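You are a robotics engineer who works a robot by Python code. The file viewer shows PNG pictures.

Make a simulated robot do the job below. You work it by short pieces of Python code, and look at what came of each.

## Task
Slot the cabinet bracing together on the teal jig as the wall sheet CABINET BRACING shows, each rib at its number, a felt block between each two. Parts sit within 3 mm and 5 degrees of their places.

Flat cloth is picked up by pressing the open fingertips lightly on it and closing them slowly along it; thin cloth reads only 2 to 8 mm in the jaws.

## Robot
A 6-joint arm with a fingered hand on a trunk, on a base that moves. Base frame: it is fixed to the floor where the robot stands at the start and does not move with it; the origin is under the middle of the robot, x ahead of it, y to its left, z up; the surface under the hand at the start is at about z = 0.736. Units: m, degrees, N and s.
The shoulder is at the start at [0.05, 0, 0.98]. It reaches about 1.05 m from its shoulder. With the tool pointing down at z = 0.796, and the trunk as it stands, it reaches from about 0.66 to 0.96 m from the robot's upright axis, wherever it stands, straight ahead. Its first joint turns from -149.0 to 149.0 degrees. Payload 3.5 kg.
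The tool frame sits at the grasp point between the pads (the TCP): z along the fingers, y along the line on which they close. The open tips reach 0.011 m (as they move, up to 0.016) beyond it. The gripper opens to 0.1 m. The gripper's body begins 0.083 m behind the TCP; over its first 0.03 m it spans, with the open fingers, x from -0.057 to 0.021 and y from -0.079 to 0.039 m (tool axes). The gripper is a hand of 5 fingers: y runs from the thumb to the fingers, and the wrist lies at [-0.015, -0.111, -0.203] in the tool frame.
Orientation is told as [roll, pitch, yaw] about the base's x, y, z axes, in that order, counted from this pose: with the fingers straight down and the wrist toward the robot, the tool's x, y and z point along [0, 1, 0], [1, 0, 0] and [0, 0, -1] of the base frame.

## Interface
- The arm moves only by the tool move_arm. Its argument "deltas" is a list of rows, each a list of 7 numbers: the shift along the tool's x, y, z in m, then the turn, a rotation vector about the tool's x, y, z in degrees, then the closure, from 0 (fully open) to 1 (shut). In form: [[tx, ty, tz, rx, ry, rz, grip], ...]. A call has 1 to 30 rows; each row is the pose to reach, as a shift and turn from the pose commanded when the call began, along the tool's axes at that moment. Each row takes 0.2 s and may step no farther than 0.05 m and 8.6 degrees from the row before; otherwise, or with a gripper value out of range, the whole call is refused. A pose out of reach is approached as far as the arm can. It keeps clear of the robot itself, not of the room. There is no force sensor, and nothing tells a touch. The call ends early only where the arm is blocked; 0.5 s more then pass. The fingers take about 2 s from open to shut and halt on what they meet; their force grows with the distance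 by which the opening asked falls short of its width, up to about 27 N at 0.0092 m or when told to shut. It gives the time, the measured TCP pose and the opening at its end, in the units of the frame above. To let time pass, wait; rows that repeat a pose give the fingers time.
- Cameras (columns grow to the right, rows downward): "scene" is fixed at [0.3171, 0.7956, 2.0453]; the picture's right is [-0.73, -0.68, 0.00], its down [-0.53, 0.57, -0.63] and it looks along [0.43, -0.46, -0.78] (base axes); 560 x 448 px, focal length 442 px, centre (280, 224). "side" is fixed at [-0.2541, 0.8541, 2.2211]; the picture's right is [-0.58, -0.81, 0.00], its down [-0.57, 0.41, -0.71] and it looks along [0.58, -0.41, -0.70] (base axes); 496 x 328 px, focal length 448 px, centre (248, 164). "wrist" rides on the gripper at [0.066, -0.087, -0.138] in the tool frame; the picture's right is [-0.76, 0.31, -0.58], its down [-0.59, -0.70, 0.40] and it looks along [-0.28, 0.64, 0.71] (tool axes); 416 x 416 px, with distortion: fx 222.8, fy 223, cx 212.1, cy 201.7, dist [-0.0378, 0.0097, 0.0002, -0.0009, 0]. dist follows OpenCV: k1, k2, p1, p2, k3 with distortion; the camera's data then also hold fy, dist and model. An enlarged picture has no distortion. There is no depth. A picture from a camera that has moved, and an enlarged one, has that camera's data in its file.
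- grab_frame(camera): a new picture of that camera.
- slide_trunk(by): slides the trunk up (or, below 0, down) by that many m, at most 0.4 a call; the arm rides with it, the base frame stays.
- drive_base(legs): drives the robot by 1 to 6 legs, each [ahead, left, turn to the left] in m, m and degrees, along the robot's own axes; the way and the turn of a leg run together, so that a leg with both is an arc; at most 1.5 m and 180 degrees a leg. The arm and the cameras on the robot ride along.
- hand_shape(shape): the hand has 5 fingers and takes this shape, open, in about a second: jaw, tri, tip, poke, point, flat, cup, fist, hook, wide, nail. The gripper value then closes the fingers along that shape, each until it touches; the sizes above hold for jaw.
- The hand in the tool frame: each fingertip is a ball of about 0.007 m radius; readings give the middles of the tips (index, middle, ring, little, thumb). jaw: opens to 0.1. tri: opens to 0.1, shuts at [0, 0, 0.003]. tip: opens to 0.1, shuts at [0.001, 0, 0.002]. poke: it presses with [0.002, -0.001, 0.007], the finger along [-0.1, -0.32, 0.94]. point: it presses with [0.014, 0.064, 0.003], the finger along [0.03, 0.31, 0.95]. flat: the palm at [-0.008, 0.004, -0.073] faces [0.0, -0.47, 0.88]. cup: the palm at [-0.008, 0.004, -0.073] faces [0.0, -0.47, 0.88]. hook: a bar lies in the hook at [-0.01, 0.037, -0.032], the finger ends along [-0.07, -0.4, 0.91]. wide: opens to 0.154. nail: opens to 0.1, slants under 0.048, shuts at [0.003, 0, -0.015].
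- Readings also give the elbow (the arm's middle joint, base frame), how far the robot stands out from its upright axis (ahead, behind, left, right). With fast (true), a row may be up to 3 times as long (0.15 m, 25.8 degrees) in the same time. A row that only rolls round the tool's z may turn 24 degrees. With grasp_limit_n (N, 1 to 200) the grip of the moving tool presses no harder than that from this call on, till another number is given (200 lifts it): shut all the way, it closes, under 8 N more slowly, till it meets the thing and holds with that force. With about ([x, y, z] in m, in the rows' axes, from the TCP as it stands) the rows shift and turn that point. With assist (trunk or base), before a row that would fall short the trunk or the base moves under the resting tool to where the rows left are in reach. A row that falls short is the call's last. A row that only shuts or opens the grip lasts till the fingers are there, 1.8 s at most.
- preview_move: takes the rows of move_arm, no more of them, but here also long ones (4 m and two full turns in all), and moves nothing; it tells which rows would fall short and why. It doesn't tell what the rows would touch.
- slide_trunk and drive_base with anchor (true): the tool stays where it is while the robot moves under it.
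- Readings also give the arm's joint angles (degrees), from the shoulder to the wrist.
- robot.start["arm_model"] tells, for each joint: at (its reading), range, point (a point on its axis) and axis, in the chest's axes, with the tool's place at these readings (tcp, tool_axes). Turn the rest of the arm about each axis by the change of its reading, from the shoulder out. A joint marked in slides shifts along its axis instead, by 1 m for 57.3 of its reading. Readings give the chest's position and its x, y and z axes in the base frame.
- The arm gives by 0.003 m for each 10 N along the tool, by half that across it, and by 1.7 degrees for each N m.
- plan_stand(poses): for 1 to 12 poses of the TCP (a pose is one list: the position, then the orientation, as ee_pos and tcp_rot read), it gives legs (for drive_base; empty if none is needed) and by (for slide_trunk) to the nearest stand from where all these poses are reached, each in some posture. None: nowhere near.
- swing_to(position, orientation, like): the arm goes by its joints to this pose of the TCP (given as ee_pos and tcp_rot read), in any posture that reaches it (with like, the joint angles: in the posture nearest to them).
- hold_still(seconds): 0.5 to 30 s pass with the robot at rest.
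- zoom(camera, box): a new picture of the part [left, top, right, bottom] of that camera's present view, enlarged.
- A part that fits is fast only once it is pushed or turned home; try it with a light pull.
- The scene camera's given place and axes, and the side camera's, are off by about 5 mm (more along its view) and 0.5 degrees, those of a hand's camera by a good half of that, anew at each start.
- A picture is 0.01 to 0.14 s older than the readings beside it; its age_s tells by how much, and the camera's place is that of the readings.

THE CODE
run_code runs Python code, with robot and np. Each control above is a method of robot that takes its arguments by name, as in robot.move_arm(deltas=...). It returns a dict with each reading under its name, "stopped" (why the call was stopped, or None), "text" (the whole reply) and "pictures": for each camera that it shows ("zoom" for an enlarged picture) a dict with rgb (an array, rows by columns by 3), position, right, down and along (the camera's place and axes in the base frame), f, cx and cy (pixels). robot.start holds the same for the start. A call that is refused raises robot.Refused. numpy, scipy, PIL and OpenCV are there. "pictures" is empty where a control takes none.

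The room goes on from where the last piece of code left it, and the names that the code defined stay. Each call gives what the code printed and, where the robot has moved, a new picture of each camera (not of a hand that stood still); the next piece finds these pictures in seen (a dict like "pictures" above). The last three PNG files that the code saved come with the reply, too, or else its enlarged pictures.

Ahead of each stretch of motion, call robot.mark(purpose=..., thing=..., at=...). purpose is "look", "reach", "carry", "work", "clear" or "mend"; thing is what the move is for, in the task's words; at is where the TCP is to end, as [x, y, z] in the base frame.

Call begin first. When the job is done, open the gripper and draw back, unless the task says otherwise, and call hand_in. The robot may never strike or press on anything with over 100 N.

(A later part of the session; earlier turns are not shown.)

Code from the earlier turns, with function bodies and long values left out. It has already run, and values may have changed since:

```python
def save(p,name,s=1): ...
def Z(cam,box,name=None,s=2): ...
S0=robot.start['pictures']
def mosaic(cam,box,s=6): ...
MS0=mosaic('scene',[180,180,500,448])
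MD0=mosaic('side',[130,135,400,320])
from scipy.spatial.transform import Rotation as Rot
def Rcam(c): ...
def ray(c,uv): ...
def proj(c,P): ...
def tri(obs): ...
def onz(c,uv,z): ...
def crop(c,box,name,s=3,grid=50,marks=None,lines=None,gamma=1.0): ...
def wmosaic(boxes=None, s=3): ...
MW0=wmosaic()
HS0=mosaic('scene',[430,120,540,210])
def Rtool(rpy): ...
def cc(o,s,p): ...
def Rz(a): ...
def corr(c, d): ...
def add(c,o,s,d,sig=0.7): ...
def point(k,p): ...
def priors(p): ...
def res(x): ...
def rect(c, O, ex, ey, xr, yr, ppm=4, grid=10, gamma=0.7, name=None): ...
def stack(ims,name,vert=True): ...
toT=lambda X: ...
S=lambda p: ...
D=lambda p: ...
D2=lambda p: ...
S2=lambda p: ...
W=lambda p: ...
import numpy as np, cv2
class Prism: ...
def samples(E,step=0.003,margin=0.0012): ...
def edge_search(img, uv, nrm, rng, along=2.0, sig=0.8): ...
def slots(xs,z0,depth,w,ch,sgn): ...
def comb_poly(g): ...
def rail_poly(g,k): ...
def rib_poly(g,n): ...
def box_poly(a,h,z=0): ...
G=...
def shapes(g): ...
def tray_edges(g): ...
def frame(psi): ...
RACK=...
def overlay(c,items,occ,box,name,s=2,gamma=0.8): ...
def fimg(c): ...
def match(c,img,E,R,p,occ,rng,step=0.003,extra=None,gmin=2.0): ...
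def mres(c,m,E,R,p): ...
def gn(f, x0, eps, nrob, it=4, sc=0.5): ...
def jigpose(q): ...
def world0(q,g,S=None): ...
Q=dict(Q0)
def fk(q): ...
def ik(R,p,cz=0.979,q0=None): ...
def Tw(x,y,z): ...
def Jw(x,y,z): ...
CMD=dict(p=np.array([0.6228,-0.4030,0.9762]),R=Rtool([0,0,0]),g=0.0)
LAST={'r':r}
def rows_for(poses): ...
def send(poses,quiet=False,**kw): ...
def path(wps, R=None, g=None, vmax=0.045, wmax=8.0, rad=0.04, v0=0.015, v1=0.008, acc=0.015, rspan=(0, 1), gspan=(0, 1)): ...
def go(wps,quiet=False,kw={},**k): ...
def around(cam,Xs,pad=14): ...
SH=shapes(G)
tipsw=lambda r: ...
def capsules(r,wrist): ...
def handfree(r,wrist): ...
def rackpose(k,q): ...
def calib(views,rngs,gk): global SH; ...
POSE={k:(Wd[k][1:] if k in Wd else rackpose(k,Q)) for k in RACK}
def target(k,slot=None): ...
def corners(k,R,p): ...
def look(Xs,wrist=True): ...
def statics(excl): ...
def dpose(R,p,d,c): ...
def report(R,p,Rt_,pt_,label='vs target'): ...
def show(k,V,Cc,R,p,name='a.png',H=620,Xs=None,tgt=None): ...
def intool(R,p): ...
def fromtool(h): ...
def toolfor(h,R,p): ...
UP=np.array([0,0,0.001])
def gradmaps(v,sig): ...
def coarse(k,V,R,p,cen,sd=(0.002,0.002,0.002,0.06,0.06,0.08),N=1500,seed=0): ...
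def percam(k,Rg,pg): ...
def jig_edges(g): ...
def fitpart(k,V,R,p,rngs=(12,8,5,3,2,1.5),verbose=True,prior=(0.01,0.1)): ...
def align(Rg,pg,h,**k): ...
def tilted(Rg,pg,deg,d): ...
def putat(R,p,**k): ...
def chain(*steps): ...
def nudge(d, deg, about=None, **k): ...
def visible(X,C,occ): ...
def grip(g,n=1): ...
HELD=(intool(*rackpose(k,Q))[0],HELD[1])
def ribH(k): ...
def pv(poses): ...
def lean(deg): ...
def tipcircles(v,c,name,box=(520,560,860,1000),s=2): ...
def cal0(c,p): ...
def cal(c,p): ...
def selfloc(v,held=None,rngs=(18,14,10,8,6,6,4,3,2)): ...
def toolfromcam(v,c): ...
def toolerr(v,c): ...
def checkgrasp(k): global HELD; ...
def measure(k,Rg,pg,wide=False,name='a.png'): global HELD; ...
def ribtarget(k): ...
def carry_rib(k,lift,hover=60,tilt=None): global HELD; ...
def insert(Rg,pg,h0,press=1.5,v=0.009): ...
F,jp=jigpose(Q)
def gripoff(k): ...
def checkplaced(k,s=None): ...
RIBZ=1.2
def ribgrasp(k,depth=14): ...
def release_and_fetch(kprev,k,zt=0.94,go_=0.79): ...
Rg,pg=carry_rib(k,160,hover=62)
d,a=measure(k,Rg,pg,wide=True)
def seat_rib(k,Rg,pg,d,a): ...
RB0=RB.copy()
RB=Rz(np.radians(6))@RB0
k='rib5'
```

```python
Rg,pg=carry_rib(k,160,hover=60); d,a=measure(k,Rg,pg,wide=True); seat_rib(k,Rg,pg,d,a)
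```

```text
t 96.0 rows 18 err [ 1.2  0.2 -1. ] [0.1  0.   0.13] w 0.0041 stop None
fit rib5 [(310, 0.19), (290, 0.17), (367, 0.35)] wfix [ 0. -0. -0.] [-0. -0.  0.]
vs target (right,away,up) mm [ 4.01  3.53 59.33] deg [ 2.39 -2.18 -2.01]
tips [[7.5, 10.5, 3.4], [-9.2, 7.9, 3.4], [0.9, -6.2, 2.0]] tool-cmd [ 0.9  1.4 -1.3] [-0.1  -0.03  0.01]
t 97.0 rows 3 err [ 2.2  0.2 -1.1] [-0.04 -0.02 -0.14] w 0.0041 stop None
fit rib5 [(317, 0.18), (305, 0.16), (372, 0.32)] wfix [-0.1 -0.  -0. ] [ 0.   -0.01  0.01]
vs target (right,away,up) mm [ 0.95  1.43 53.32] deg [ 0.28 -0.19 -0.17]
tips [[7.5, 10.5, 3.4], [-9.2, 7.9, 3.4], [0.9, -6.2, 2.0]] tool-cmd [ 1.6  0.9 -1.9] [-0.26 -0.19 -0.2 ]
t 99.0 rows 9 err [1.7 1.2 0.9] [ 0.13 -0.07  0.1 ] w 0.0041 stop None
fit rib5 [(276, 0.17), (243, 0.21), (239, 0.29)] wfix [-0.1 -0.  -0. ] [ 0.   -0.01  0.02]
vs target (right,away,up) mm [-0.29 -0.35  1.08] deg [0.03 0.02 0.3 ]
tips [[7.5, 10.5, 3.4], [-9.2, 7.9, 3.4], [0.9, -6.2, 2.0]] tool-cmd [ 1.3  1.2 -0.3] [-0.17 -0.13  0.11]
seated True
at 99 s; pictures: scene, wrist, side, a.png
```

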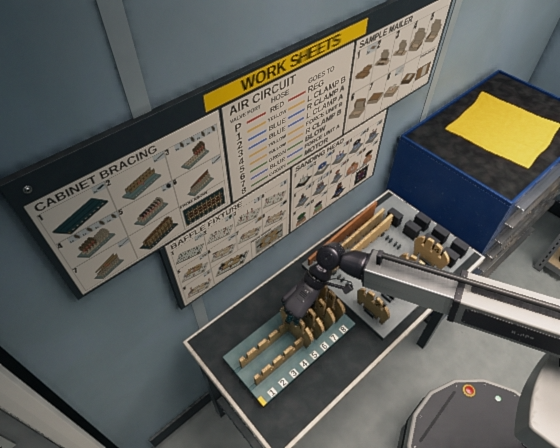

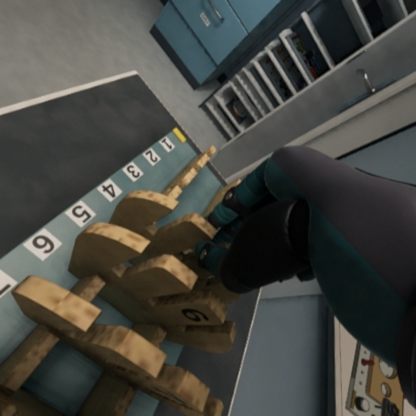

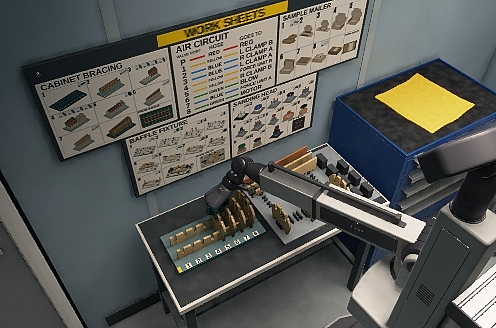

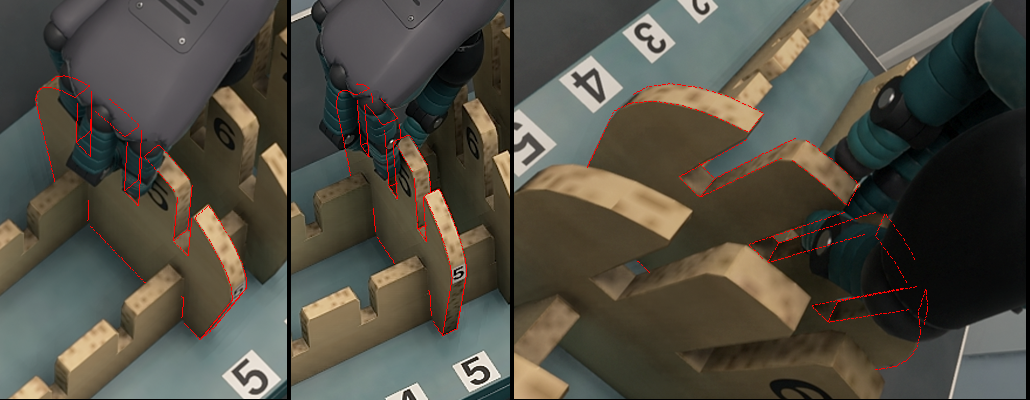

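```python
OFFR=np.array([0.0013,0.0007,0.0]); RIBY=-0.0024
def prior(k): return Rot.from_rotvec(F@np.radians([1.0,-2.3,-2.0])).as_matrix()@POSE[k][0]
def do_rib(kprev,k):
    release_and_fetch(kprev,k)
    o=gripoff(k); ft=np.array(LAST['r']['fingertips'])
    if abs(o[0])>0.003 or abs(o[2])>0.004 or LAST['r']['gripper_width']>0.013: print('check grasp'); return
    Rg,pg=carry_rib(k,160,hover=60,tilt=prior(k)); d,a=measure(k,Rg,pg,wide=True); return seat_rib(k,Rg,pg,d,a)
k='rib4'; do_rib('rib5',k)
```

```text
t 106.7 rows 22 err [ 0.5 -0.  -0.5] [-0.1  -0.1  -0.12] w 0.0039 stop None
[[0.0077, 0.0097, 0.0033], [-0.0098, 0.0061, 0.0042]] [0.0003, -0.0085, 0.002]
tool-cmd [-0.6  1.2 -0. ] [-0.24 -0.04 -0.06]
fit rib4 [(316, 0.21)] wfix [ 0. -0. -0.] [ 0.    0.   -0.01]
vs rack (right,away,up) mm [-0.22  1.27  0.81] deg [ 0.65  0.61 -1.6 ]
grip point in tool [-2.1 -3.8  0.6]
fit rib5 [(483, 0.21), (413, 0.24)] wfix [0. 0. 0.] [0. 0. 0.]
rib5 placed (right,away,up) mm [-0.47  0.11  1.24] deg [0.12 0.03 0.05]
grip point in tool [-2.1 -3.8  0.6]
t 112.2 rows 25 err [0.1 0.2 1.1] [-0.09 -0.22 -0.17] w 0.002 stop None
fit rib4 [(297, 0.23), (281, 0.15), (315, 0.21)] wfix [-0.  0. -0.] [-0.01  0.   -0.  ]
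vs target (right,away,up) mm [-9.42  3.38 60.22] deg [1.07 5.18 1.8 ]
tips [[8.4, 7.0, 1.9], [-9.1, 5.8, 3.8], [0.0, -7.3, 2.3]] tool-cmd [ 0.9  1.8 -0. ] [-0.15 -0.31 -0.19]
t 113.0 rows 3 err [1.9 1.6 0.8] [ 0.01  0.11 -0.17] w 0.002 stop None
fit rib4 [(249, 0.2), (269, 0.16), (325, 0.3)] wfix [-0.7 -0.6 -0.3] [ 0.07 -0.13  0.1 ]
vs target (right,away,up) mm [-0.2   0.61 53.48] deg [-0.33  0.34 -0.03]
tips [[8.4, 7.0, 1.9], [-9.1, 5.8, 3.8], [0.0, -7.3, 2.3]] tool-cmd [ 2.2  1.4 -0.9] [-0.11  0.11 -0.14]
t 115.0 rows 9 err [ 2.2 -0.5  1.6] [ 0.08  0.   -0.08] w 0.002 stop None
fit rib4 [(222, 0.18), (212, 0.19), (230, 0.23)] wfix [-0. -0.  0.] [ 0.01 -0.01  0.01]
vs target (right,away,up) mm [ 0.14 -0.43  0.99] deg [ 0.01 -0.26  0.24]
tips [[8.4, 7.0, 1.9], [-9.1, 5.8, 3.8], [0.0, -7.3, 2.3]] tool-cmd [1.7 1.4 0.8] [-0.15 -0.02 -0.19]
seated True
at 115 s; pictures: scene, wrist, side, a.png
```

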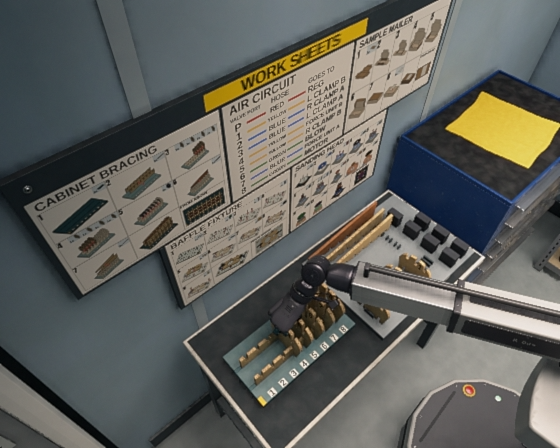

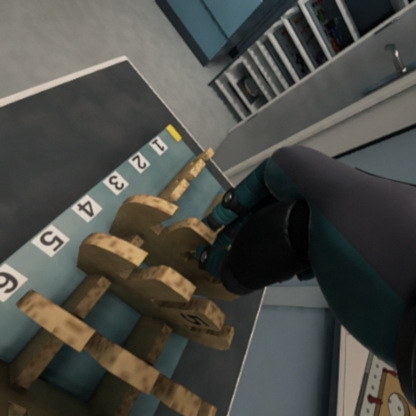

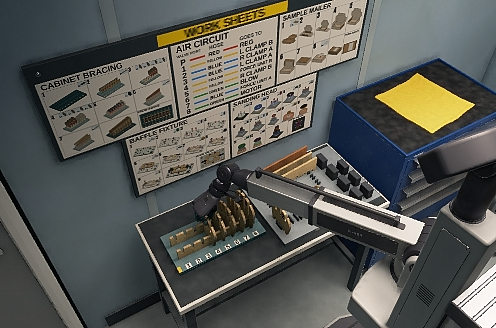

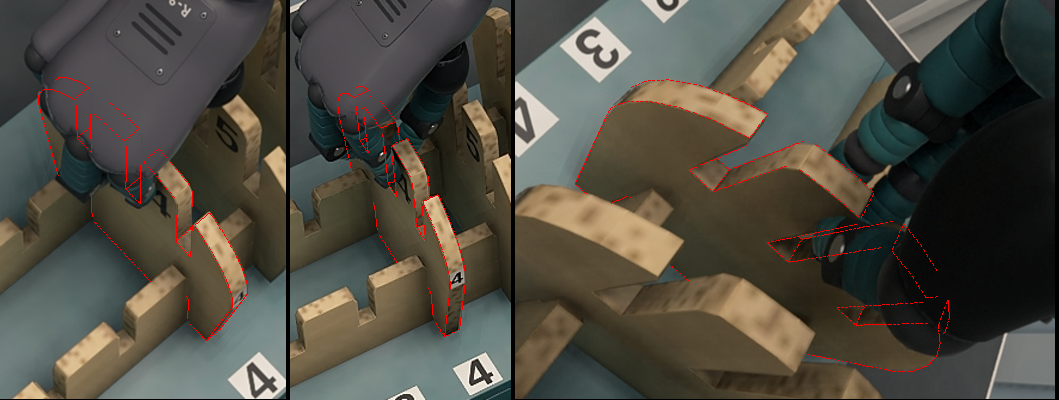

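```python
prior=lambda k:Rot.from_rotvec(F@np.radians([1.0,0,-1.0])).as_matrix()@POSE[k][0]
OFFR=np.array([0.0008,0.0008,0.0])
k='rib3'; do_rib('rib4',k)
```

```text
t 122.0 rows 20 err [ 0.4 -1.2 -0.2] [ 0.2   0.   -0.12] w 0.0033 stop None
[[0.0081, 0.0081, 0.0016], [-0.0087, 0.0061, 0.0046]] [0.0001, -0.0098, 0.0028]
tool-cmd [-0.2  0.5 -0.2] [-0.    0.07 -0.14]
fit rib3 [(268, 0.26)] wfix [-0.1 -0.1 -0. ] [ 0.01 -0.01  0.  ]
vs rack (right,away,up) mm [0.08 0.56 0.43] deg [0.11 0.77 1.4 ]
grip point in tool [-1.6 -3.6  0.6]
fit rib4 [(442, 0.2), (373, 0.21)] wfix [0. 0. 0.] [0. 0. 0.]
rib4 placed (right,away,up) mm [-0.72 -0.15  1.43] deg [ 0.09  1.3  -0.12]
grip point in tool [-1.6 -3.6  0.6]
t 126.9 rows 22 err [2.7 1.2 1.2] [-0.11  0.    0.03] w 0.0017 stop None
fit rib3 [(237, 0.24), (258, 0.18), (271, 0.39)] wfix [-0.  -0.2 -0.1] [ 0.05 -0.01 -0.  ]
vs target (right,away,up) mm [-1.21  1.54 60.52] deg [-0.01  0.88  5.21]
tips [[7.9, 6.9, 2.2], [-9.2, 6.3, 3.4], [0.1, -9.8, 2.8]] tool-cmd [ 1.3  1.4 -0.9] [-0.22 -0.01  0.07]
t 128.3 rows 3 err [ 1.6 -0.7 -0.4] [-0.04 -0.04  0.04] w 0.0017 stop None
fit rib3 [(209, 0.16), (250, 0.19), (265, 0.39)] wfix [-0.1 -0.2 -0. ] [ 0.04 -0.02  0.03]
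vs target (right,away,up) mm [-0.41  0.51 54.31] deg [ 0.06  0.11 -0.1 ]
tips [[7.9, 6.9, 2.2], [-9.2, 6.3, 3.4], [0.1, -9.8, 2.8]] tool-cmd [ 1.8  1.4 -0.4] [-0.23 -0.02 -0.07]
t 130.4 rows 9 err [ 1.8 -2.   1.7] [ 0.07 -0.11 -0.17] w 0.0017 stop None
fit rib3 [(186, 0.21), (197, 0.25), (189, 0.21)] wfix [-0.1  0.   0.1] [0.01 0.01 0.03]
vs target (right,away,up) mm [1.02 0.24 0.98] deg [-0.16 -0.05  0.22]
tips [[7.9, 6.9, 2.2], [-9.2, 6.3, 3.4], [-0.8, -10.0, 2.8]] tool-cmd [2.3 0.4 1.2] [-0.08  0.06 -0.17]
seated True
at 130 s; pictures: scene, wrist, side, a.png
```

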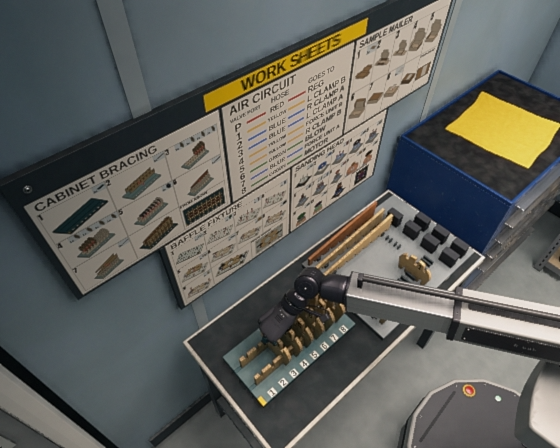

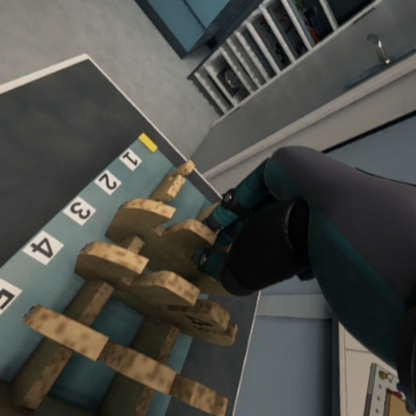

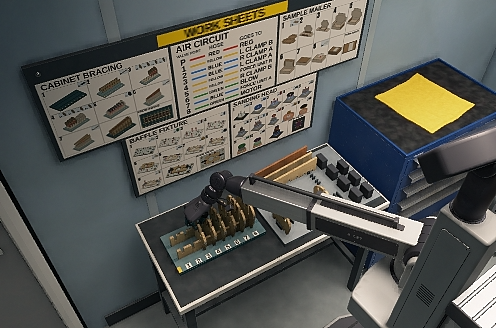

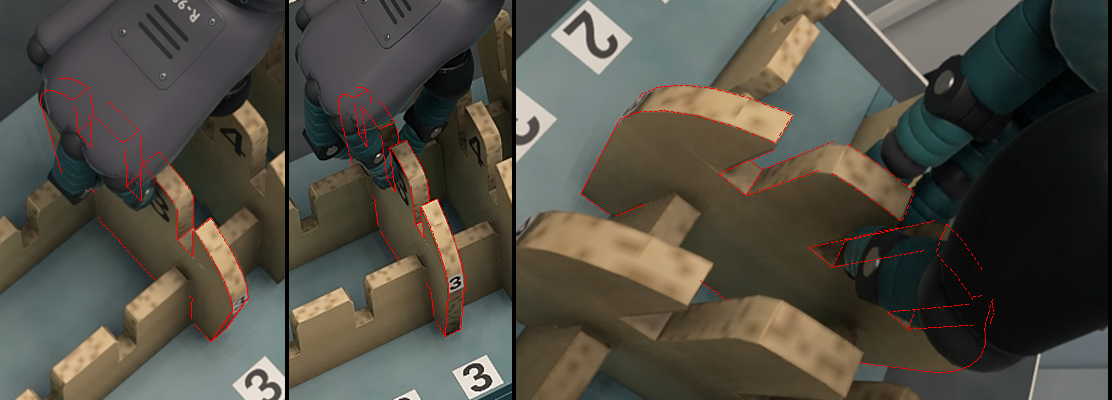

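```python
RB=Rz(np.radians(4))@RB0; OFFR=np.array([0.0003,0.0008,0.0]); prior=lambda k:POSE[k][0]
k='rib2'; do_rib('rib3',k)
```

```text
t 137.4 rows 19 err [ 1.5 -1.7  0.9] [-0.   -0.   -0.22] w 0.0042 stop None
[[0.0091, 0.0123, 0.0026], [-0.0084, 0.0103, 0.0039]] [0.0017, -0.0072, 0.0024]
tool-cmd [ 1.3  0.6 -0.2] [-0.28 -0.14 -0.19]
fit rib2 [(215, 0.23)] wfix [-0.5 -0.3  0.2] [ 0.04 -0.07  0.03]
vs rack (right,away,up) mm [-0.14  1.08 -1.38] deg [ 0.02 -1.04 -1.41]
grip point in tool [-0.3 -0.6  2. ]
fit rib3 [(396, 0.19), (335, 0.25)] wfix [0. 0. 0.] [0. 0. 0.]
rib3 placed (right,away,up) mm [0.68 0.12 1.06] deg [ 0.06 -0.19 -0.12]
grip point in tool [-0.3 -0.6  2. ]
t 142.4 rows 20 err [ 3.  -0.6  1.9] [-0.    0.    0.03] w 0.0025 stop None
fit rib2 [(191, 0.18), (226, 0.22), (260, 0.45)] wfix [-0.1  0.3  0.1] [-0.09 -0.01  0.01]
vs target (right,away,up) mm [ 1.02  2.03 61.07] deg [ 0.5   0.38 -0.07]
tips [[8.5, 9.7, 2.8], [-7.7, 9.5, 4.1], [2.1, -5.3, 2.1]] tool-cmd [ 1.9 -0.3  1.2] [ 0.04 -0.14  0.04]
t 145.1 rows 11 err [ 1.9 -0.7  3.1] [-0.36 -0.22 -0.04] w 0.0056 stop None
fit rib2 [(115, 0.17), (180, 0.27), (175, 0.31)] wfix [-0.3 -0.   0. ] [-0.01 -0.06  0.02]
vs target (right,away,up) mm [ 0.75 -0.54 -0.14] deg [-0.32 -0.88  0.24]
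tips [[8.5, 9.7, 2.8], [-8.9, 8.7, 3.6], [0.8, -6.1, 1.5]] tool-cmd [ 1.3 -0.1  1.9] [ 0.2  -0.29 -0.06]
seated False
at 145 s; pictures: scene, wrist, side, a.png
```

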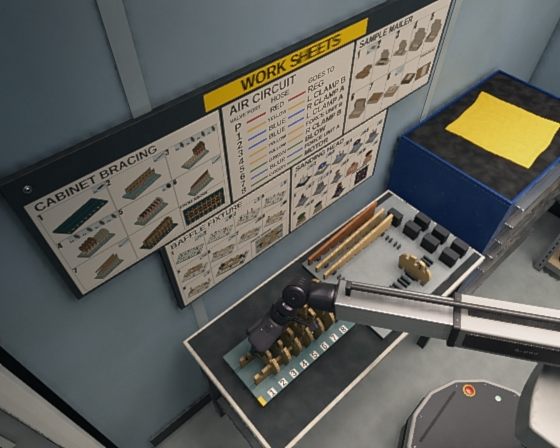

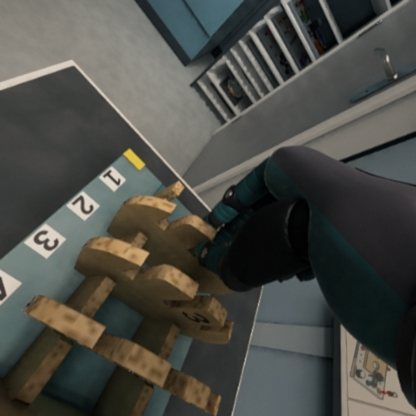

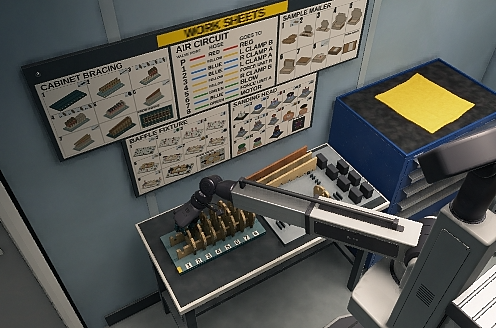

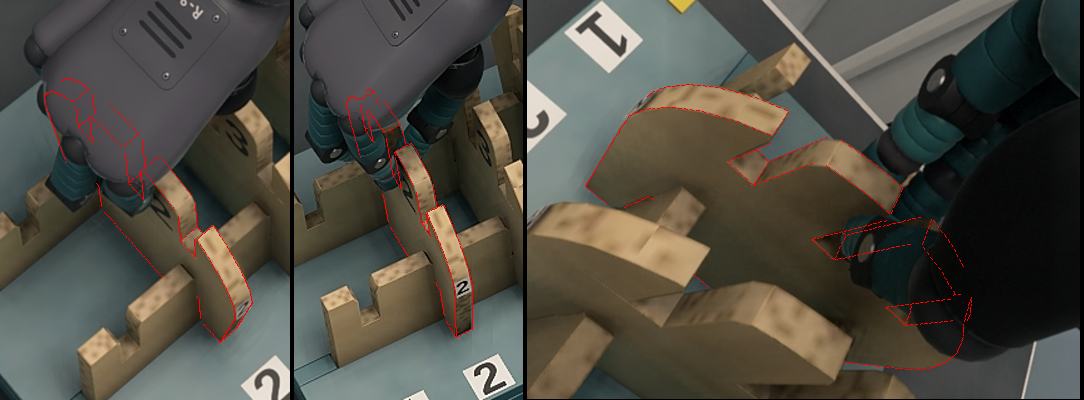

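```python
POSE[k]=(LAST['R'],LAST['p'])
k='rib1'; OFFR=np.array([0.0005,0.0008,0.0]); do_rib('rib2',k)
```

```text
t 153.7 rows 24 err [0.4 0.8 0.9] [ 0.1   0.1  -0.12] w 0.0051 stop None
[[0.0077, 0.0107, 0.0049], [-0.009, 0.0067, 0.0052]] [0.0001, -0.0104, 0.0025]
tool-cmd [0.6 1.9 0.2] [-0.05 -0.04 -0.11]
fit rib1 [(205, 0.19)] wfix [-0.1 -0.2  0. ] [ 0.02 -0.01  0.  ]
vs rack (right,away,up) mm [-0.07  0.81 -0.5 ] deg [-0.17 -0.35 -1.96]
grip point in tool [-1.2 -3.   2. ]
fit rib2 [(357, 0.17), (308, 0.2)] wfix [0. 0. 0.] [0. 0. 0.]
rib2 placed (right,away,up) mm [-0.19 -0.22  1.24] deg [ 0.08  0.52 -0.04]
grip point in tool [-1.2 -3.   2. ]
t 159.9 rows 26 err [1.9 0.1 0.2] [ 0.1  -0.    0.13] w 0.0053 stop None
fit rib1 [(122, 0.15), (191, 0.18), (235, 0.4)] wfix [0.1 0.  0. ] [ 0.01  0.01 -0.01]
vs target (right,away,up) mm [ 0.13  3.71 59.71] deg [ 1.44  1.21 -5.07]
tips [[8.3, 9.1, 3.3], [-9.6, 5.6, 3.5], [1.4, -6.9, 2.5]] tool-cmd [ 2.1  0.4 -0.3] [-0.06  0.01  0.04]
t 160.9 rows 3 err [ 2.2 -1.   0.8] [ 0.26 -0.15  0.14] w 0.0053 stop None
fit rib1 [(124, 0.17), (199, 0.2), (231, 0.44)] wfix [0.1 0.  0. ] [ 0.01  0.02 -0.01]
vs target (right,away,up) mm [-0.31 -0.6  54.6 ] deg [0.08 0.23 0.01]
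tips [[8.3, 9.1, 3.3], [-9.6, 5.6, 3.5], [1.4, -6.9, 2.5]] tool-cmd [1.3 0.7 0.2] [-0.01 -0.1   0.08]
t 162.9 rows 9 err [2.  1.1 2.2] [-0.05  0.21  0.05] w 0.005 stop None
fit rib1 [(105, 0.19), (167, 0.29), (146, 0.31)] wfix [-0.2  0.1 -0.2] [-0.05 -0.08  0.  ]
vs target (right,away,up) mm [ 1.09 -0.54  0.53] deg [-0.23 -0.9   0.33]
tips [[7.3, 9.1, 3.0], [-9.6, 5.6, 3.5], [1.4, -6.9, 2.5]] tool-cmd [0.9 0.5 2. ] [0.24 0.07 0.07]
seated True
at 163 s; pictures: scene, wrist, side, a.png
```

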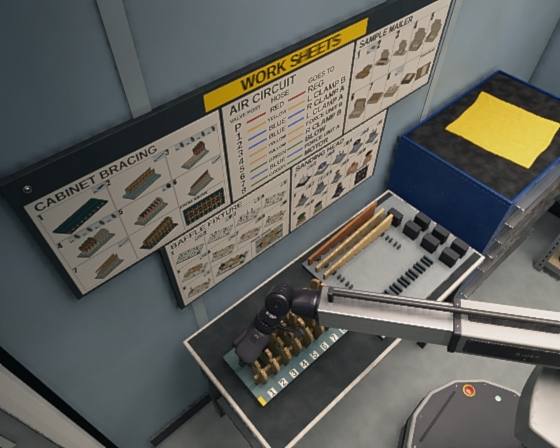

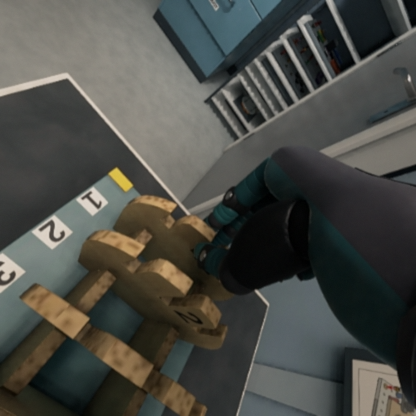

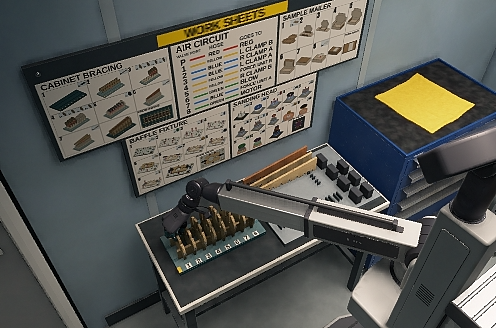

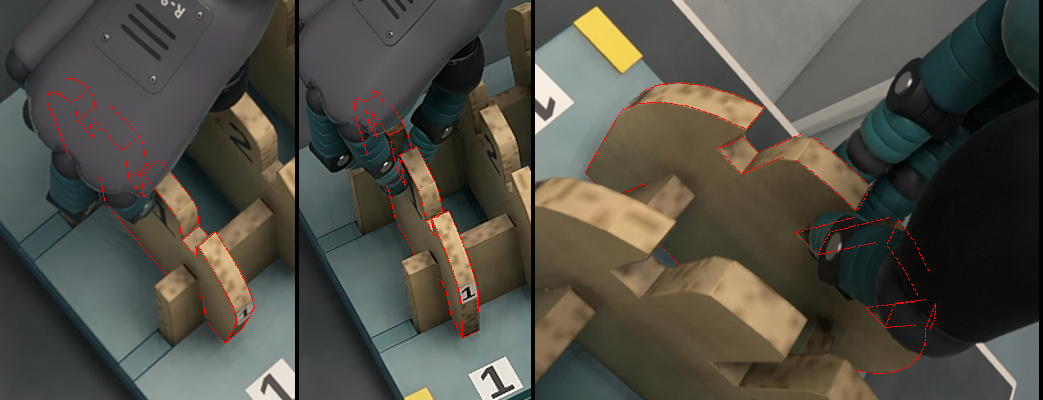

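```python
Tt=lambda X:(np.array(X)-Tw(0,0,0))@frame(Q['tpsi'])*1000
cS=cal0(dict(S0['scene'],cam='scene'),Q); cD=cal0(dict(S0['side'],cam='side'),Q)
X,e=tri([(cS,(396.5,138.5)),(cD,(331.5,96)),(cal0(MW0,Q),(890,450))]); print('cabinet far-left top',X,Tt(X),e)
for uv in ((0,190),(250,349),(490,502)): print(Tt(onz(cal0(HS0,Q),uv,X[2])))
RL=Rtool([0,0,np.degrees(Q['tpsi'])])
for cz in (0.78,0.80,0.82,0.84):
    o=[]
    for n,p in (('b385,40',Tw(385,40,45)),('b445,40',Tw(445,40,45)),('b385,280up',Tw(385,280,200)),('p12',Jw(-126,0,85)),('p12up',Jw(-126,0,170)),('p23up',Jw(-84,0,175)),('p78up',Jw(126,0,205)),('railfar',Jw(21,34,205)),('spineup',Tw(203,350,205))):
        q=ik(RL,p,cz); o.append(f'{n}:{q[3]:.1f}/{q[1]:.0f}/{q[5]:.0f}')
    print(cz,*o)
cs0=cal0(MS0,Q); cd0=cal0(MD0,Q); Ft=frame(Q['tpsi'])
stack([rect(c_,Tw(0,0,52),Ft[:,0],Ft[:,1],(360,470),(0,320),ppm=3,gamma=0.6) for c_ in (cs0,cd0,cal0(MW0,Q))],'a.png',False)
```

```text
cabinet far-left top [ 0.9127 -0.4698  0.9576] [570.5767 466.9023 199.0337] [np.float64(3.145194422785874), np.float64(1.999975420432993), np.float64(13.397938370719748)]
[591.1493 325.872  199.0337]
[586.583  147.2449 199.0337]
[582.3968  -7.1901 199.0337]
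0.78 b385,40:0.1/118/-86 b445,40:1.8/116/-86 b385,280up:15.3/121/-86 p12:16.4/110/-83 p12up:18.3/116/-88 p23up:16.9/117/-88 p78up:11.9/124/-90 railfar:15.8/121/-89 spineup:17.0/120/-83
0.8 b385,40:-0.4/116/-84 b445,40:1.3/114/-84 b385,280up:14.7/119/-84 p12:16.0/109/-82 p12up:17.8/115/-87 p23up:16.4/116/-87 p78up:11.2/123/-89 railfar:15.3/119/-87 spineup:16.4/119/-82
0.82 b385,40:-0.9/114/-81 b445,40:0.9/112/-82 b385,280up:14.1/118/-83 p12:15.6/108/-80 p12up:17.3/113/-86 p23up:15.9/115/-86 p78up:10.6/121/-88 railfar:14.7/118/-86 spineup:15.9/117/-80
0.84 b385,40:-1.4/111/-79 b445,40:0.5/110/-80 b385,280up:13.6/117/-82 p12:15.3/106/-79 p12up:16.9/112/-85 p23up:15.5/113/-85 p78up:10.0/120/-86 railfar:14.2/117/-85 spineup:15.4/116/-79
at 163 s; pictures: a.png
```

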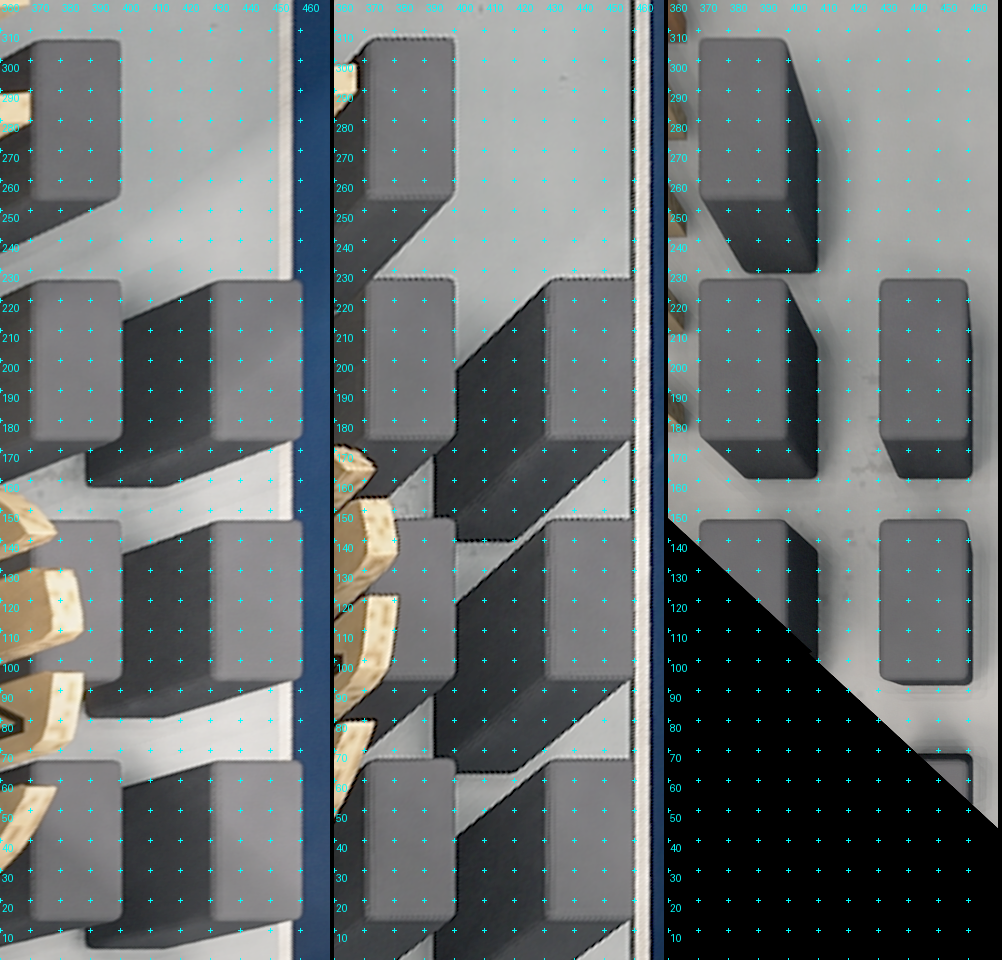

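```python
POSE['rib1']=(LAST['R'],LAST['p']); G['bh']=52.5; SH['blk']=Prism(box_poly(53.0,52.0),29.0)
robot.mark(purpose='clear',thing='rib 1',at=[float(v) for v in np.r_[CMD['p'][:2],0.94]])
send(grip(0.79),quiet=True)
robot.mark(purpose='reach',thing='felt block',at=[float(v) for v in Tw(385,280,47)])
pp=path([np.r_[CMD['p'][:2],0.935],Tw(-50,215,185),Tw(385,280,150),Tw(385,280,95)],R=RL,g=0.0,rad=[0.03,0.1,0.04],v0=0.012,rspan=(0.08,0.85),gspan=(0.3,0.9)); t=pv(pp); print(len(pp),t)
if t.startswith('every'):
    send(pp); r=robot.hand_shape(shape='tip'); LAST['r']=r; CMD['g']=0.0; print(r['text'])
    V=look(np.vstack([corners(j,*POSE[j]) for j in ('combA','combB','rib8','rib1')]),wrist=False); VJ=V
    for j in ['combA','combB']+[f'rib{n}' for n in range(1,9)]:
        R,p,Cc,q=fitpart(j,V,*POSE[j],rngs=(5,4,3,2,1.5,1.5),verbose=False); report(R,p,*target(j,{'combA':34,'combB':-34}.get(j)),j+str(q)); POSE[j]=(R,p)
    Rt_=Rtool(r['tcp_rot']); pt_=np.array(r['ee_pos'])
    ims=[rect(cal(around(c_,[CMD['p'],CMD['p']+UP*100],8),Q),pt_-Rt_[:,0]*0.010,Rt_[:,1],-Rt_[:,2],(-80,80),(-30,110),ppm=4,gamma=0.5) for c_ in ('scene','side')]
    stack(ims,'a.png',False); save(VJ[0],'b.png')
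```

```text
23 every row is in reach
t 170.1 rows 23 err [ 0.9 -0.2  0.7] [-0.09  0.11  0.08] w 0.1002 stop None
clock: 171.0
ee_pos: [0.7435, -0.2689, 0.8542]
tcp_rot: [-0.1, 0.2, -4.9]
gripper_width: 0.1002
shape: tip
fingertips: [[0.0011, 0.0557, 0.0005], [-0.0087, -0.0076, -0.0266], [-0.0241, -0.0166, -0.0414], [-0.0329, -0.0162, -0.0489], [-0.0014, -0.0577, 0.0029]]
joint angles: [25.2, 82.0, 0.0, 9.7, 16.1, -48.1, -27.5]
elbow: [0.5443, -0.2299, 1.0687]
trunk travel left (down, up): [-0.645, 0.065]
robot x, y, heading: [-0.0005, 0.002, -0.4]
stands out: [0.808, 0.312, 0.31, 0.333]
chest position: [-0.0002, 0.0006, 1.146]
chest axes: [[1.0, 0.0, 0.0005], [0.0, 1.0, 0.0], [-0.0005, 0.0, 1.0]]
combA[(168, 0.15), (187, 0.15)] (right,away,up) mm [ 0.55 -0.58  0.05] deg [-0.72 -0.21 -0.18]
combB[(174, 0.17), (232, 0.13)] (right,away,up) mm [ 0.46 -0.37 -0.2 ] deg [-0.5  -0.03 -0.09]
rib1[(271, 0.16), (274, 0.21)] (right,away,up) mm [0.02 0.2  1.4 ] deg [ 0.03 -0.03 -0.08]
rib2[(329, 0.14), (305, 0.23)] (right,away,up) mm [ 0.03 -0.21  0.95] deg [ 0.    0.11 -0.07]
rib3[(386, 0.17), (334, 0.25)] (right,away,up) mm [-0.66  0.09  0.99] deg [ 0.06  1.72 -0.03]
rib4[(414, 0.18), (360, 0.27)] (right,away,up) mm [0.21 0.12 0.67] deg [ 0.1   0.   -0.04]
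rib5[(451, 0.21), (408, 0.25)] (right,away,up) mm [0.19 0.32 0.83] deg [ 0.11  0.02 -0.03]
rib6[(465, 0.18), (428, 0.25)] (right,away,up) mm [ 0.16 -0.15  0.99] deg [ 0.1  -0.01 -0.04]
rib7[(485, 0.21), (442, 0.2)] (right,away,up) mm [ 0.31 -0.28  0.94] deg [ 0.1  -0.04  0.  ]
rib8[(527, 0.17), (465, 0.18)] (right,away,up) mm [ 0.3  -0.22  1.25] deg [ 0.08 -0.09 -0.04]
at 171 s; pictures: scene, wrist, side, a.png, b.png
```

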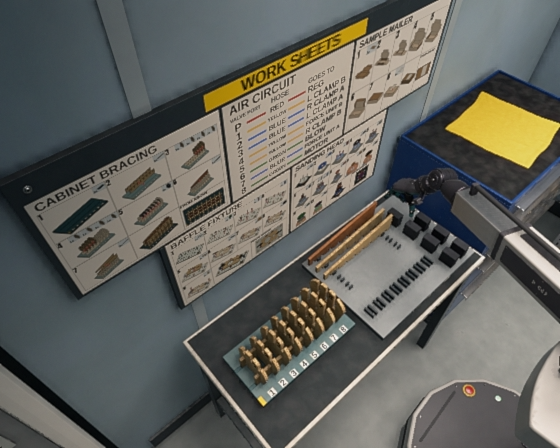

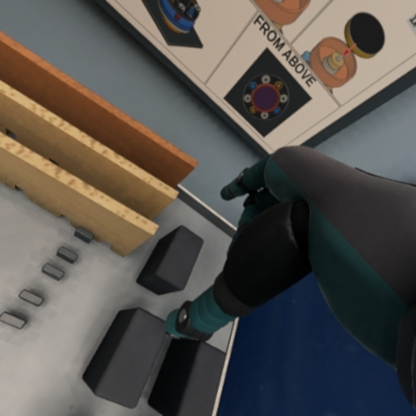

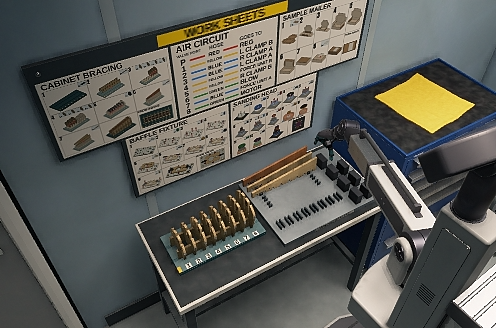

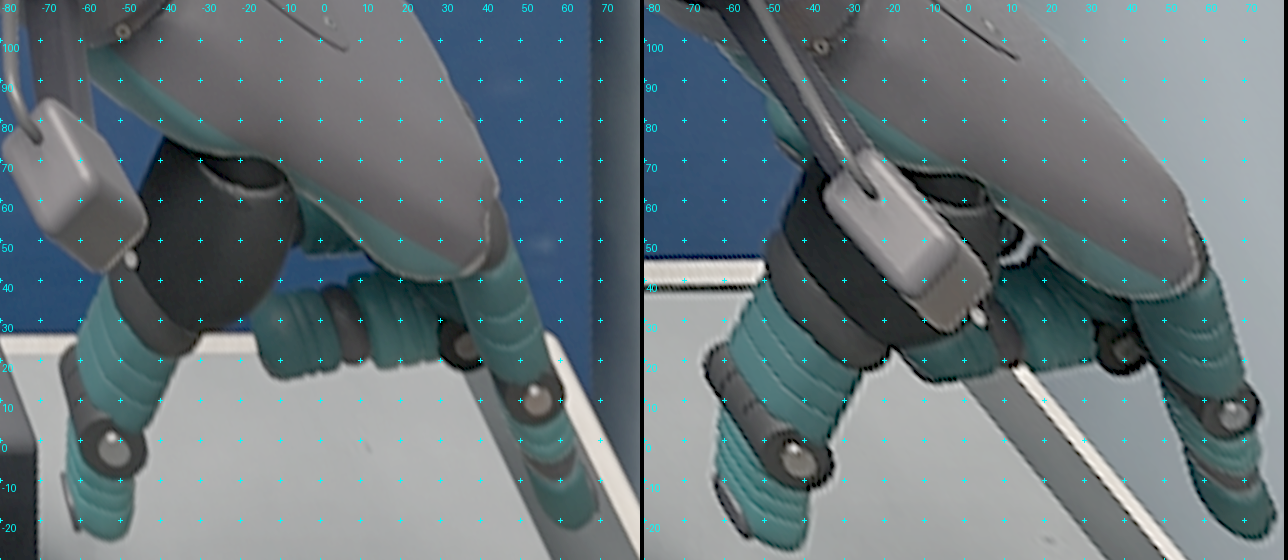

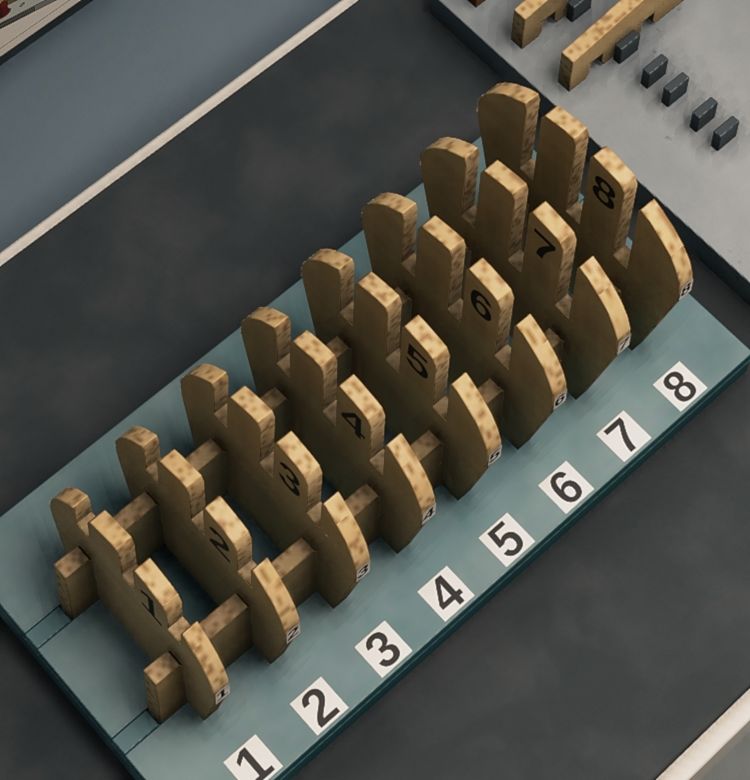

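```python
v=wmosaic(); v['r']=LAST['r']; c,nr,e=selfloc(v); print(nr,e); OFFB=toolerr(v,c)
RK=Rot.from_rotvec(frame(Q['tpsi'])[:,1]*np.radians(-5)).as_matrix()@RL; print('wrist dir in tray axes',frame(Q['tpsi']).T@-RK[:,2])
for j in RACK:
    if j[:3]=='blk': POSE[j]=(POSE[j][0],Tw(RACK[j][1]+0.3,RACK[j][2]+0.1,0.2))
def blkgrasp(k): return POSE[k][1]+UP*(52-7.5)-RK@np.array([-0.0025,-0.0025,0.003])-OFFB
k='blk0'; pgr=blkgrasp(k)
pp=chain(lambda:path([pgr+UP*25,pgr],R=RK,g=0.30,rad=0.012,v0=0.008,v1=0.006,acc=0.004,rspan=(0,0.5),gspan=(0,0.45)),lambda:grip(1.0,3))
r=send(pp,grasp_limit_n=8); print(r['fingertips'])
def checkblk(k):
    global HELD
    v=wmosaic(); v['r']=LAST['r']; c,nr,e=selfloc(v,(k,)+tuple(POSE[k])); toolerr(v,c)
    V=look(corners(k,*POSE[k]),wrist=False)+[v]
    R,p,Cc,q=fitpart(k,V,*POSE[k],rngs=(6,4,3,2,2)); report(R,p,*POSE[k],'vs rack'); HELD=intool(R,p); LAST.update(R=R,p=p,V=V,Cc=Cc); show(k,V,Cc,R,p,H=450)
checkblk(k)
```

```text
328 0.16906758642651137
tool-cmd [ 1.8 -0.9  0.3] [-0.01  0.28  0.07]
wrist dir in tray axes [-0.0872  0.      0.9962]
t 178.3 rows 8 err [ 3.5  0.7 -0.8] [ 0.1  -0.01  0.08] w 0.007 stop None
[[0.0013, 0.0102, 0.002], [-0.0074, -0.0111, -0.0315], [-0.0241, -0.0166, -0.0414], [-0.0329, -0.0162, -0.0489], [-0.0001, -0.0083, 0.0032]]
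tool-cmd [4.2 0.3 0.1] [0.12 0.07 0.04]
fit blk0 [(23, 0.35), (47, 0.37), (21, 0.89)] wfix [ 0.   0.  -0.1] [-0. -0.  0.]
vs rack (right,away,up) mm [-2.83 -5.27  0.18] deg [-4.44  2.02  0.76]
at 178 s; pictures: scene, wrist, side, a.png
```

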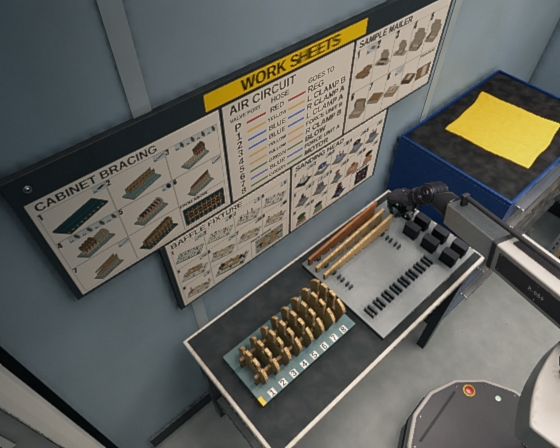

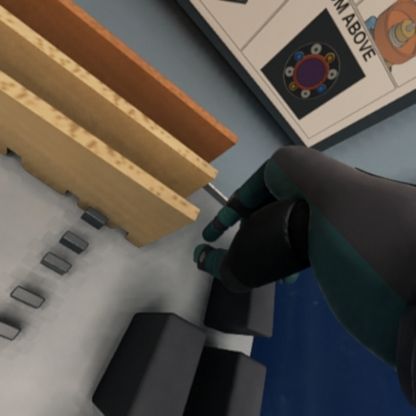

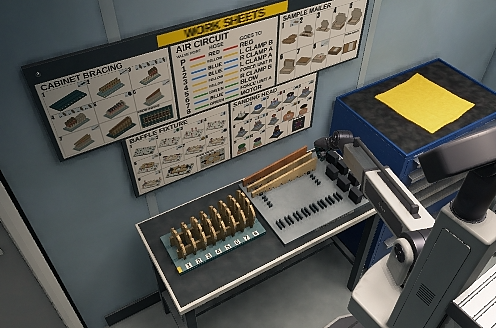

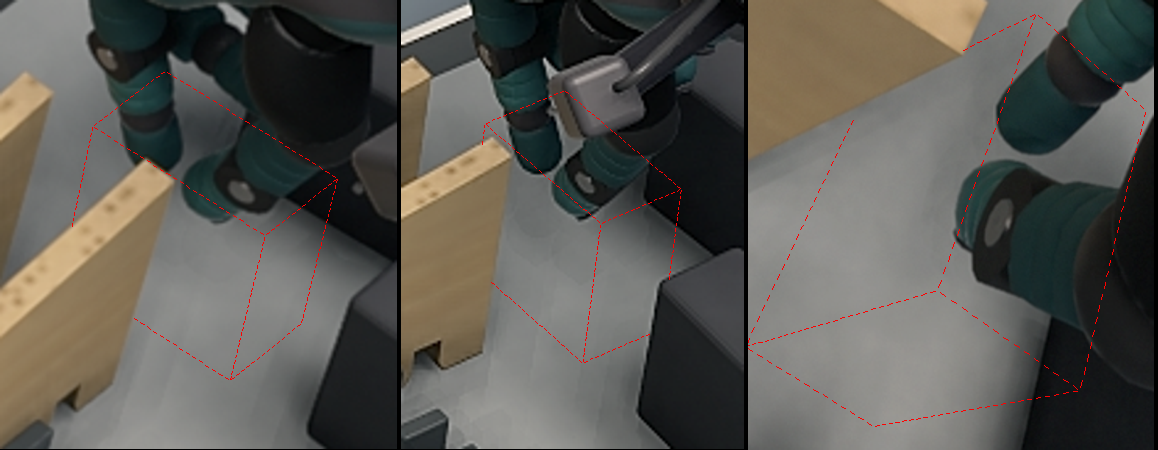

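```python
V=look([Tw(340,0,0),Tw(520,0,0),Tw(520,380,0),Tw(340,380,100)])
stack([crop(v,[0,0,v['rgb'].shape[1],v['rgb'].shape[0]],None,1.2,0,gamma=0.5) for v in V[:2]],'a.png',False)
crop(V[2],[300,500,1150,1320],'b.png',1.1,0,gamma=0.5)
print(LAST['r']['text'])
```

```text
clock: 178.3
ee_pos: [0.7471, -0.2649, 0.805]
tcp_rot: [-4.9, 0.0, -4.9]
gripper_width: 0.007
shape: tip
fingertips: [[0.0013, 0.0102, 0.002], [-0.0074, -0.0111, -0.0315], [-0.0241, -0.0166, -0.0414], [-0.0329, -0.0162, -0.0489], [-0.0001, -0.0083, 0.0032]]
joint angles: [23.4, 77.8, 0.0, 9.9, 11.0, -41.5, -25.9]
elbow: [0.5481, -0.2139, 1.0281]
joints allow a turn about the tool's z of: [140.0, -100.0]
trunk travel left (down, up): [-0.645, 0.065]
robot x, y, heading: [-0.0005, 0.002, -0.4]
stands out: [0.788, 0.312, 0.31, 0.322]
chest position: [-0.0002, 0.0006, 1.146]
chest axes: [[1.0, 0.0, 0.0005], [0.0, 1.0, -0.0001], [-0.0005, 0.0001, 1.0]]
at 178 s; pictures: a.png, b.png
```

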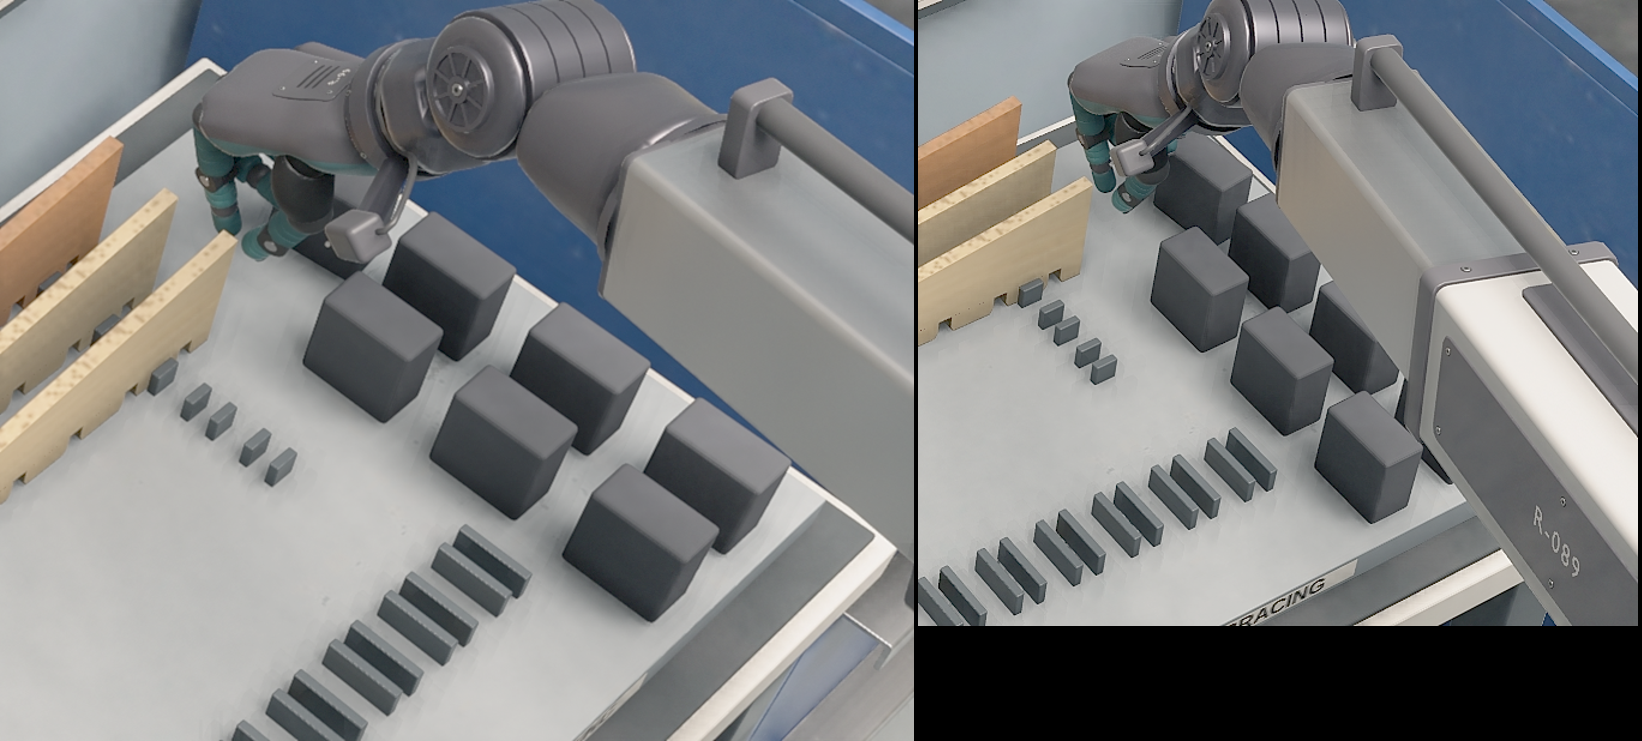

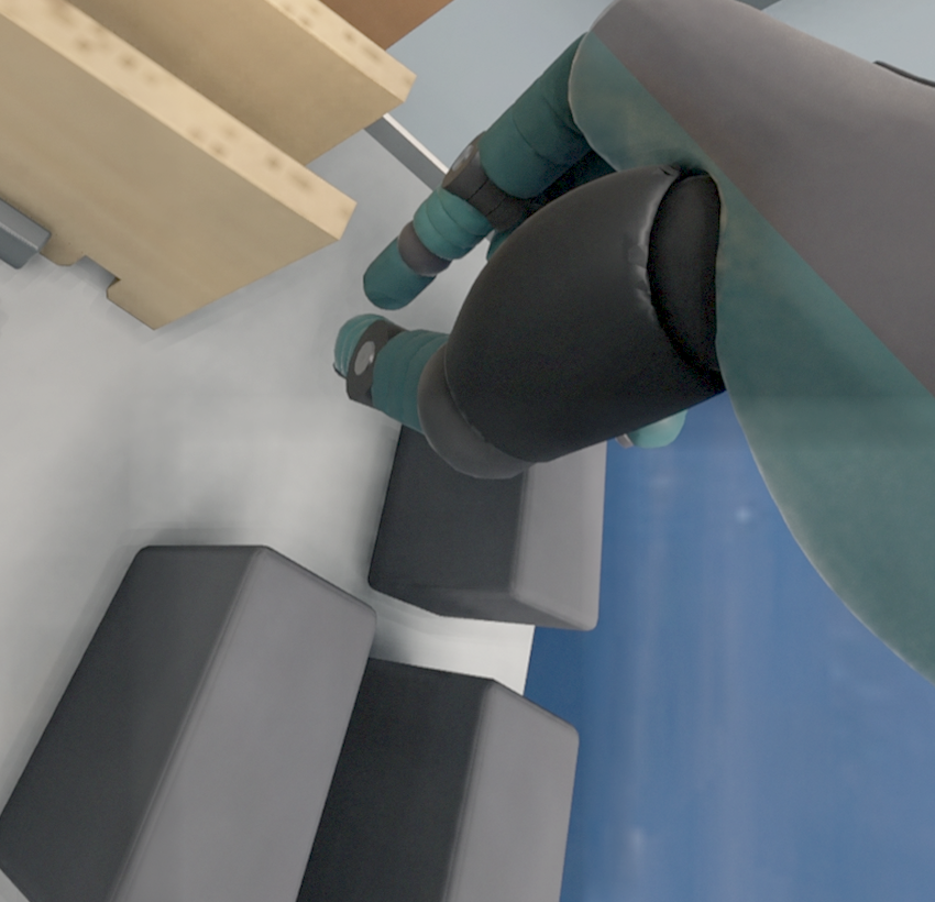

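```python
selfloc(V[2],('blk0',POSE['blk0'][0],Tw(440,268,0)))
Cs=[cal(v,Q) for v in V]
stack([rect(c_,Tw(0,0,52),Ft[:,0],Ft[:,1],(380,490),(160,320),ppm=4,gamma=0.5) for c_ in Cs],'a.png',False)
R,p=coarse('blk0',V,POSE['blk0'][0],Tw(440,268,0),Tw(440,268,26),sd=(0.006,0.006,0.0003,0.003,0.003,0.1))
R,p,Cc,q=fitpart('blk0',V,R,p,rngs=(5,4,3,2,2)); print(Tt(p)); report(R,p,*POSE['blk0']); show('blk0',V,Cc,R,p,'b.png',H=450)
R2,p2,_,_=fitpart('blk2',V,*POSE['blk2'],rngs=(5,4,3,2,2)); report(R2,p2,*POSE['blk2'],'blk2')
```

```text
fit blk0 [None, (57, 0.13), (105, 0.23)] wfix [-0.1 -0.1 -0.1] [ 0.03 -0.04  0.01]
[443.2019 270.2996   1.2055]
vs target (right,away,up) mm [57.9  -9.81  1.01] deg [-0.61  0.85  6.57]
fit blk2 [(103, 0.21), (46, 0.23), (61, 0.23)] wfix [0.2 0.2 0.2] [-0.08  0.07 -0.01]
blk2 (right,away,up) mm [0.26 0.11 0.29] deg [0.21 0.49 0.06]
at 178 s; pictures: a.png, b.png
```

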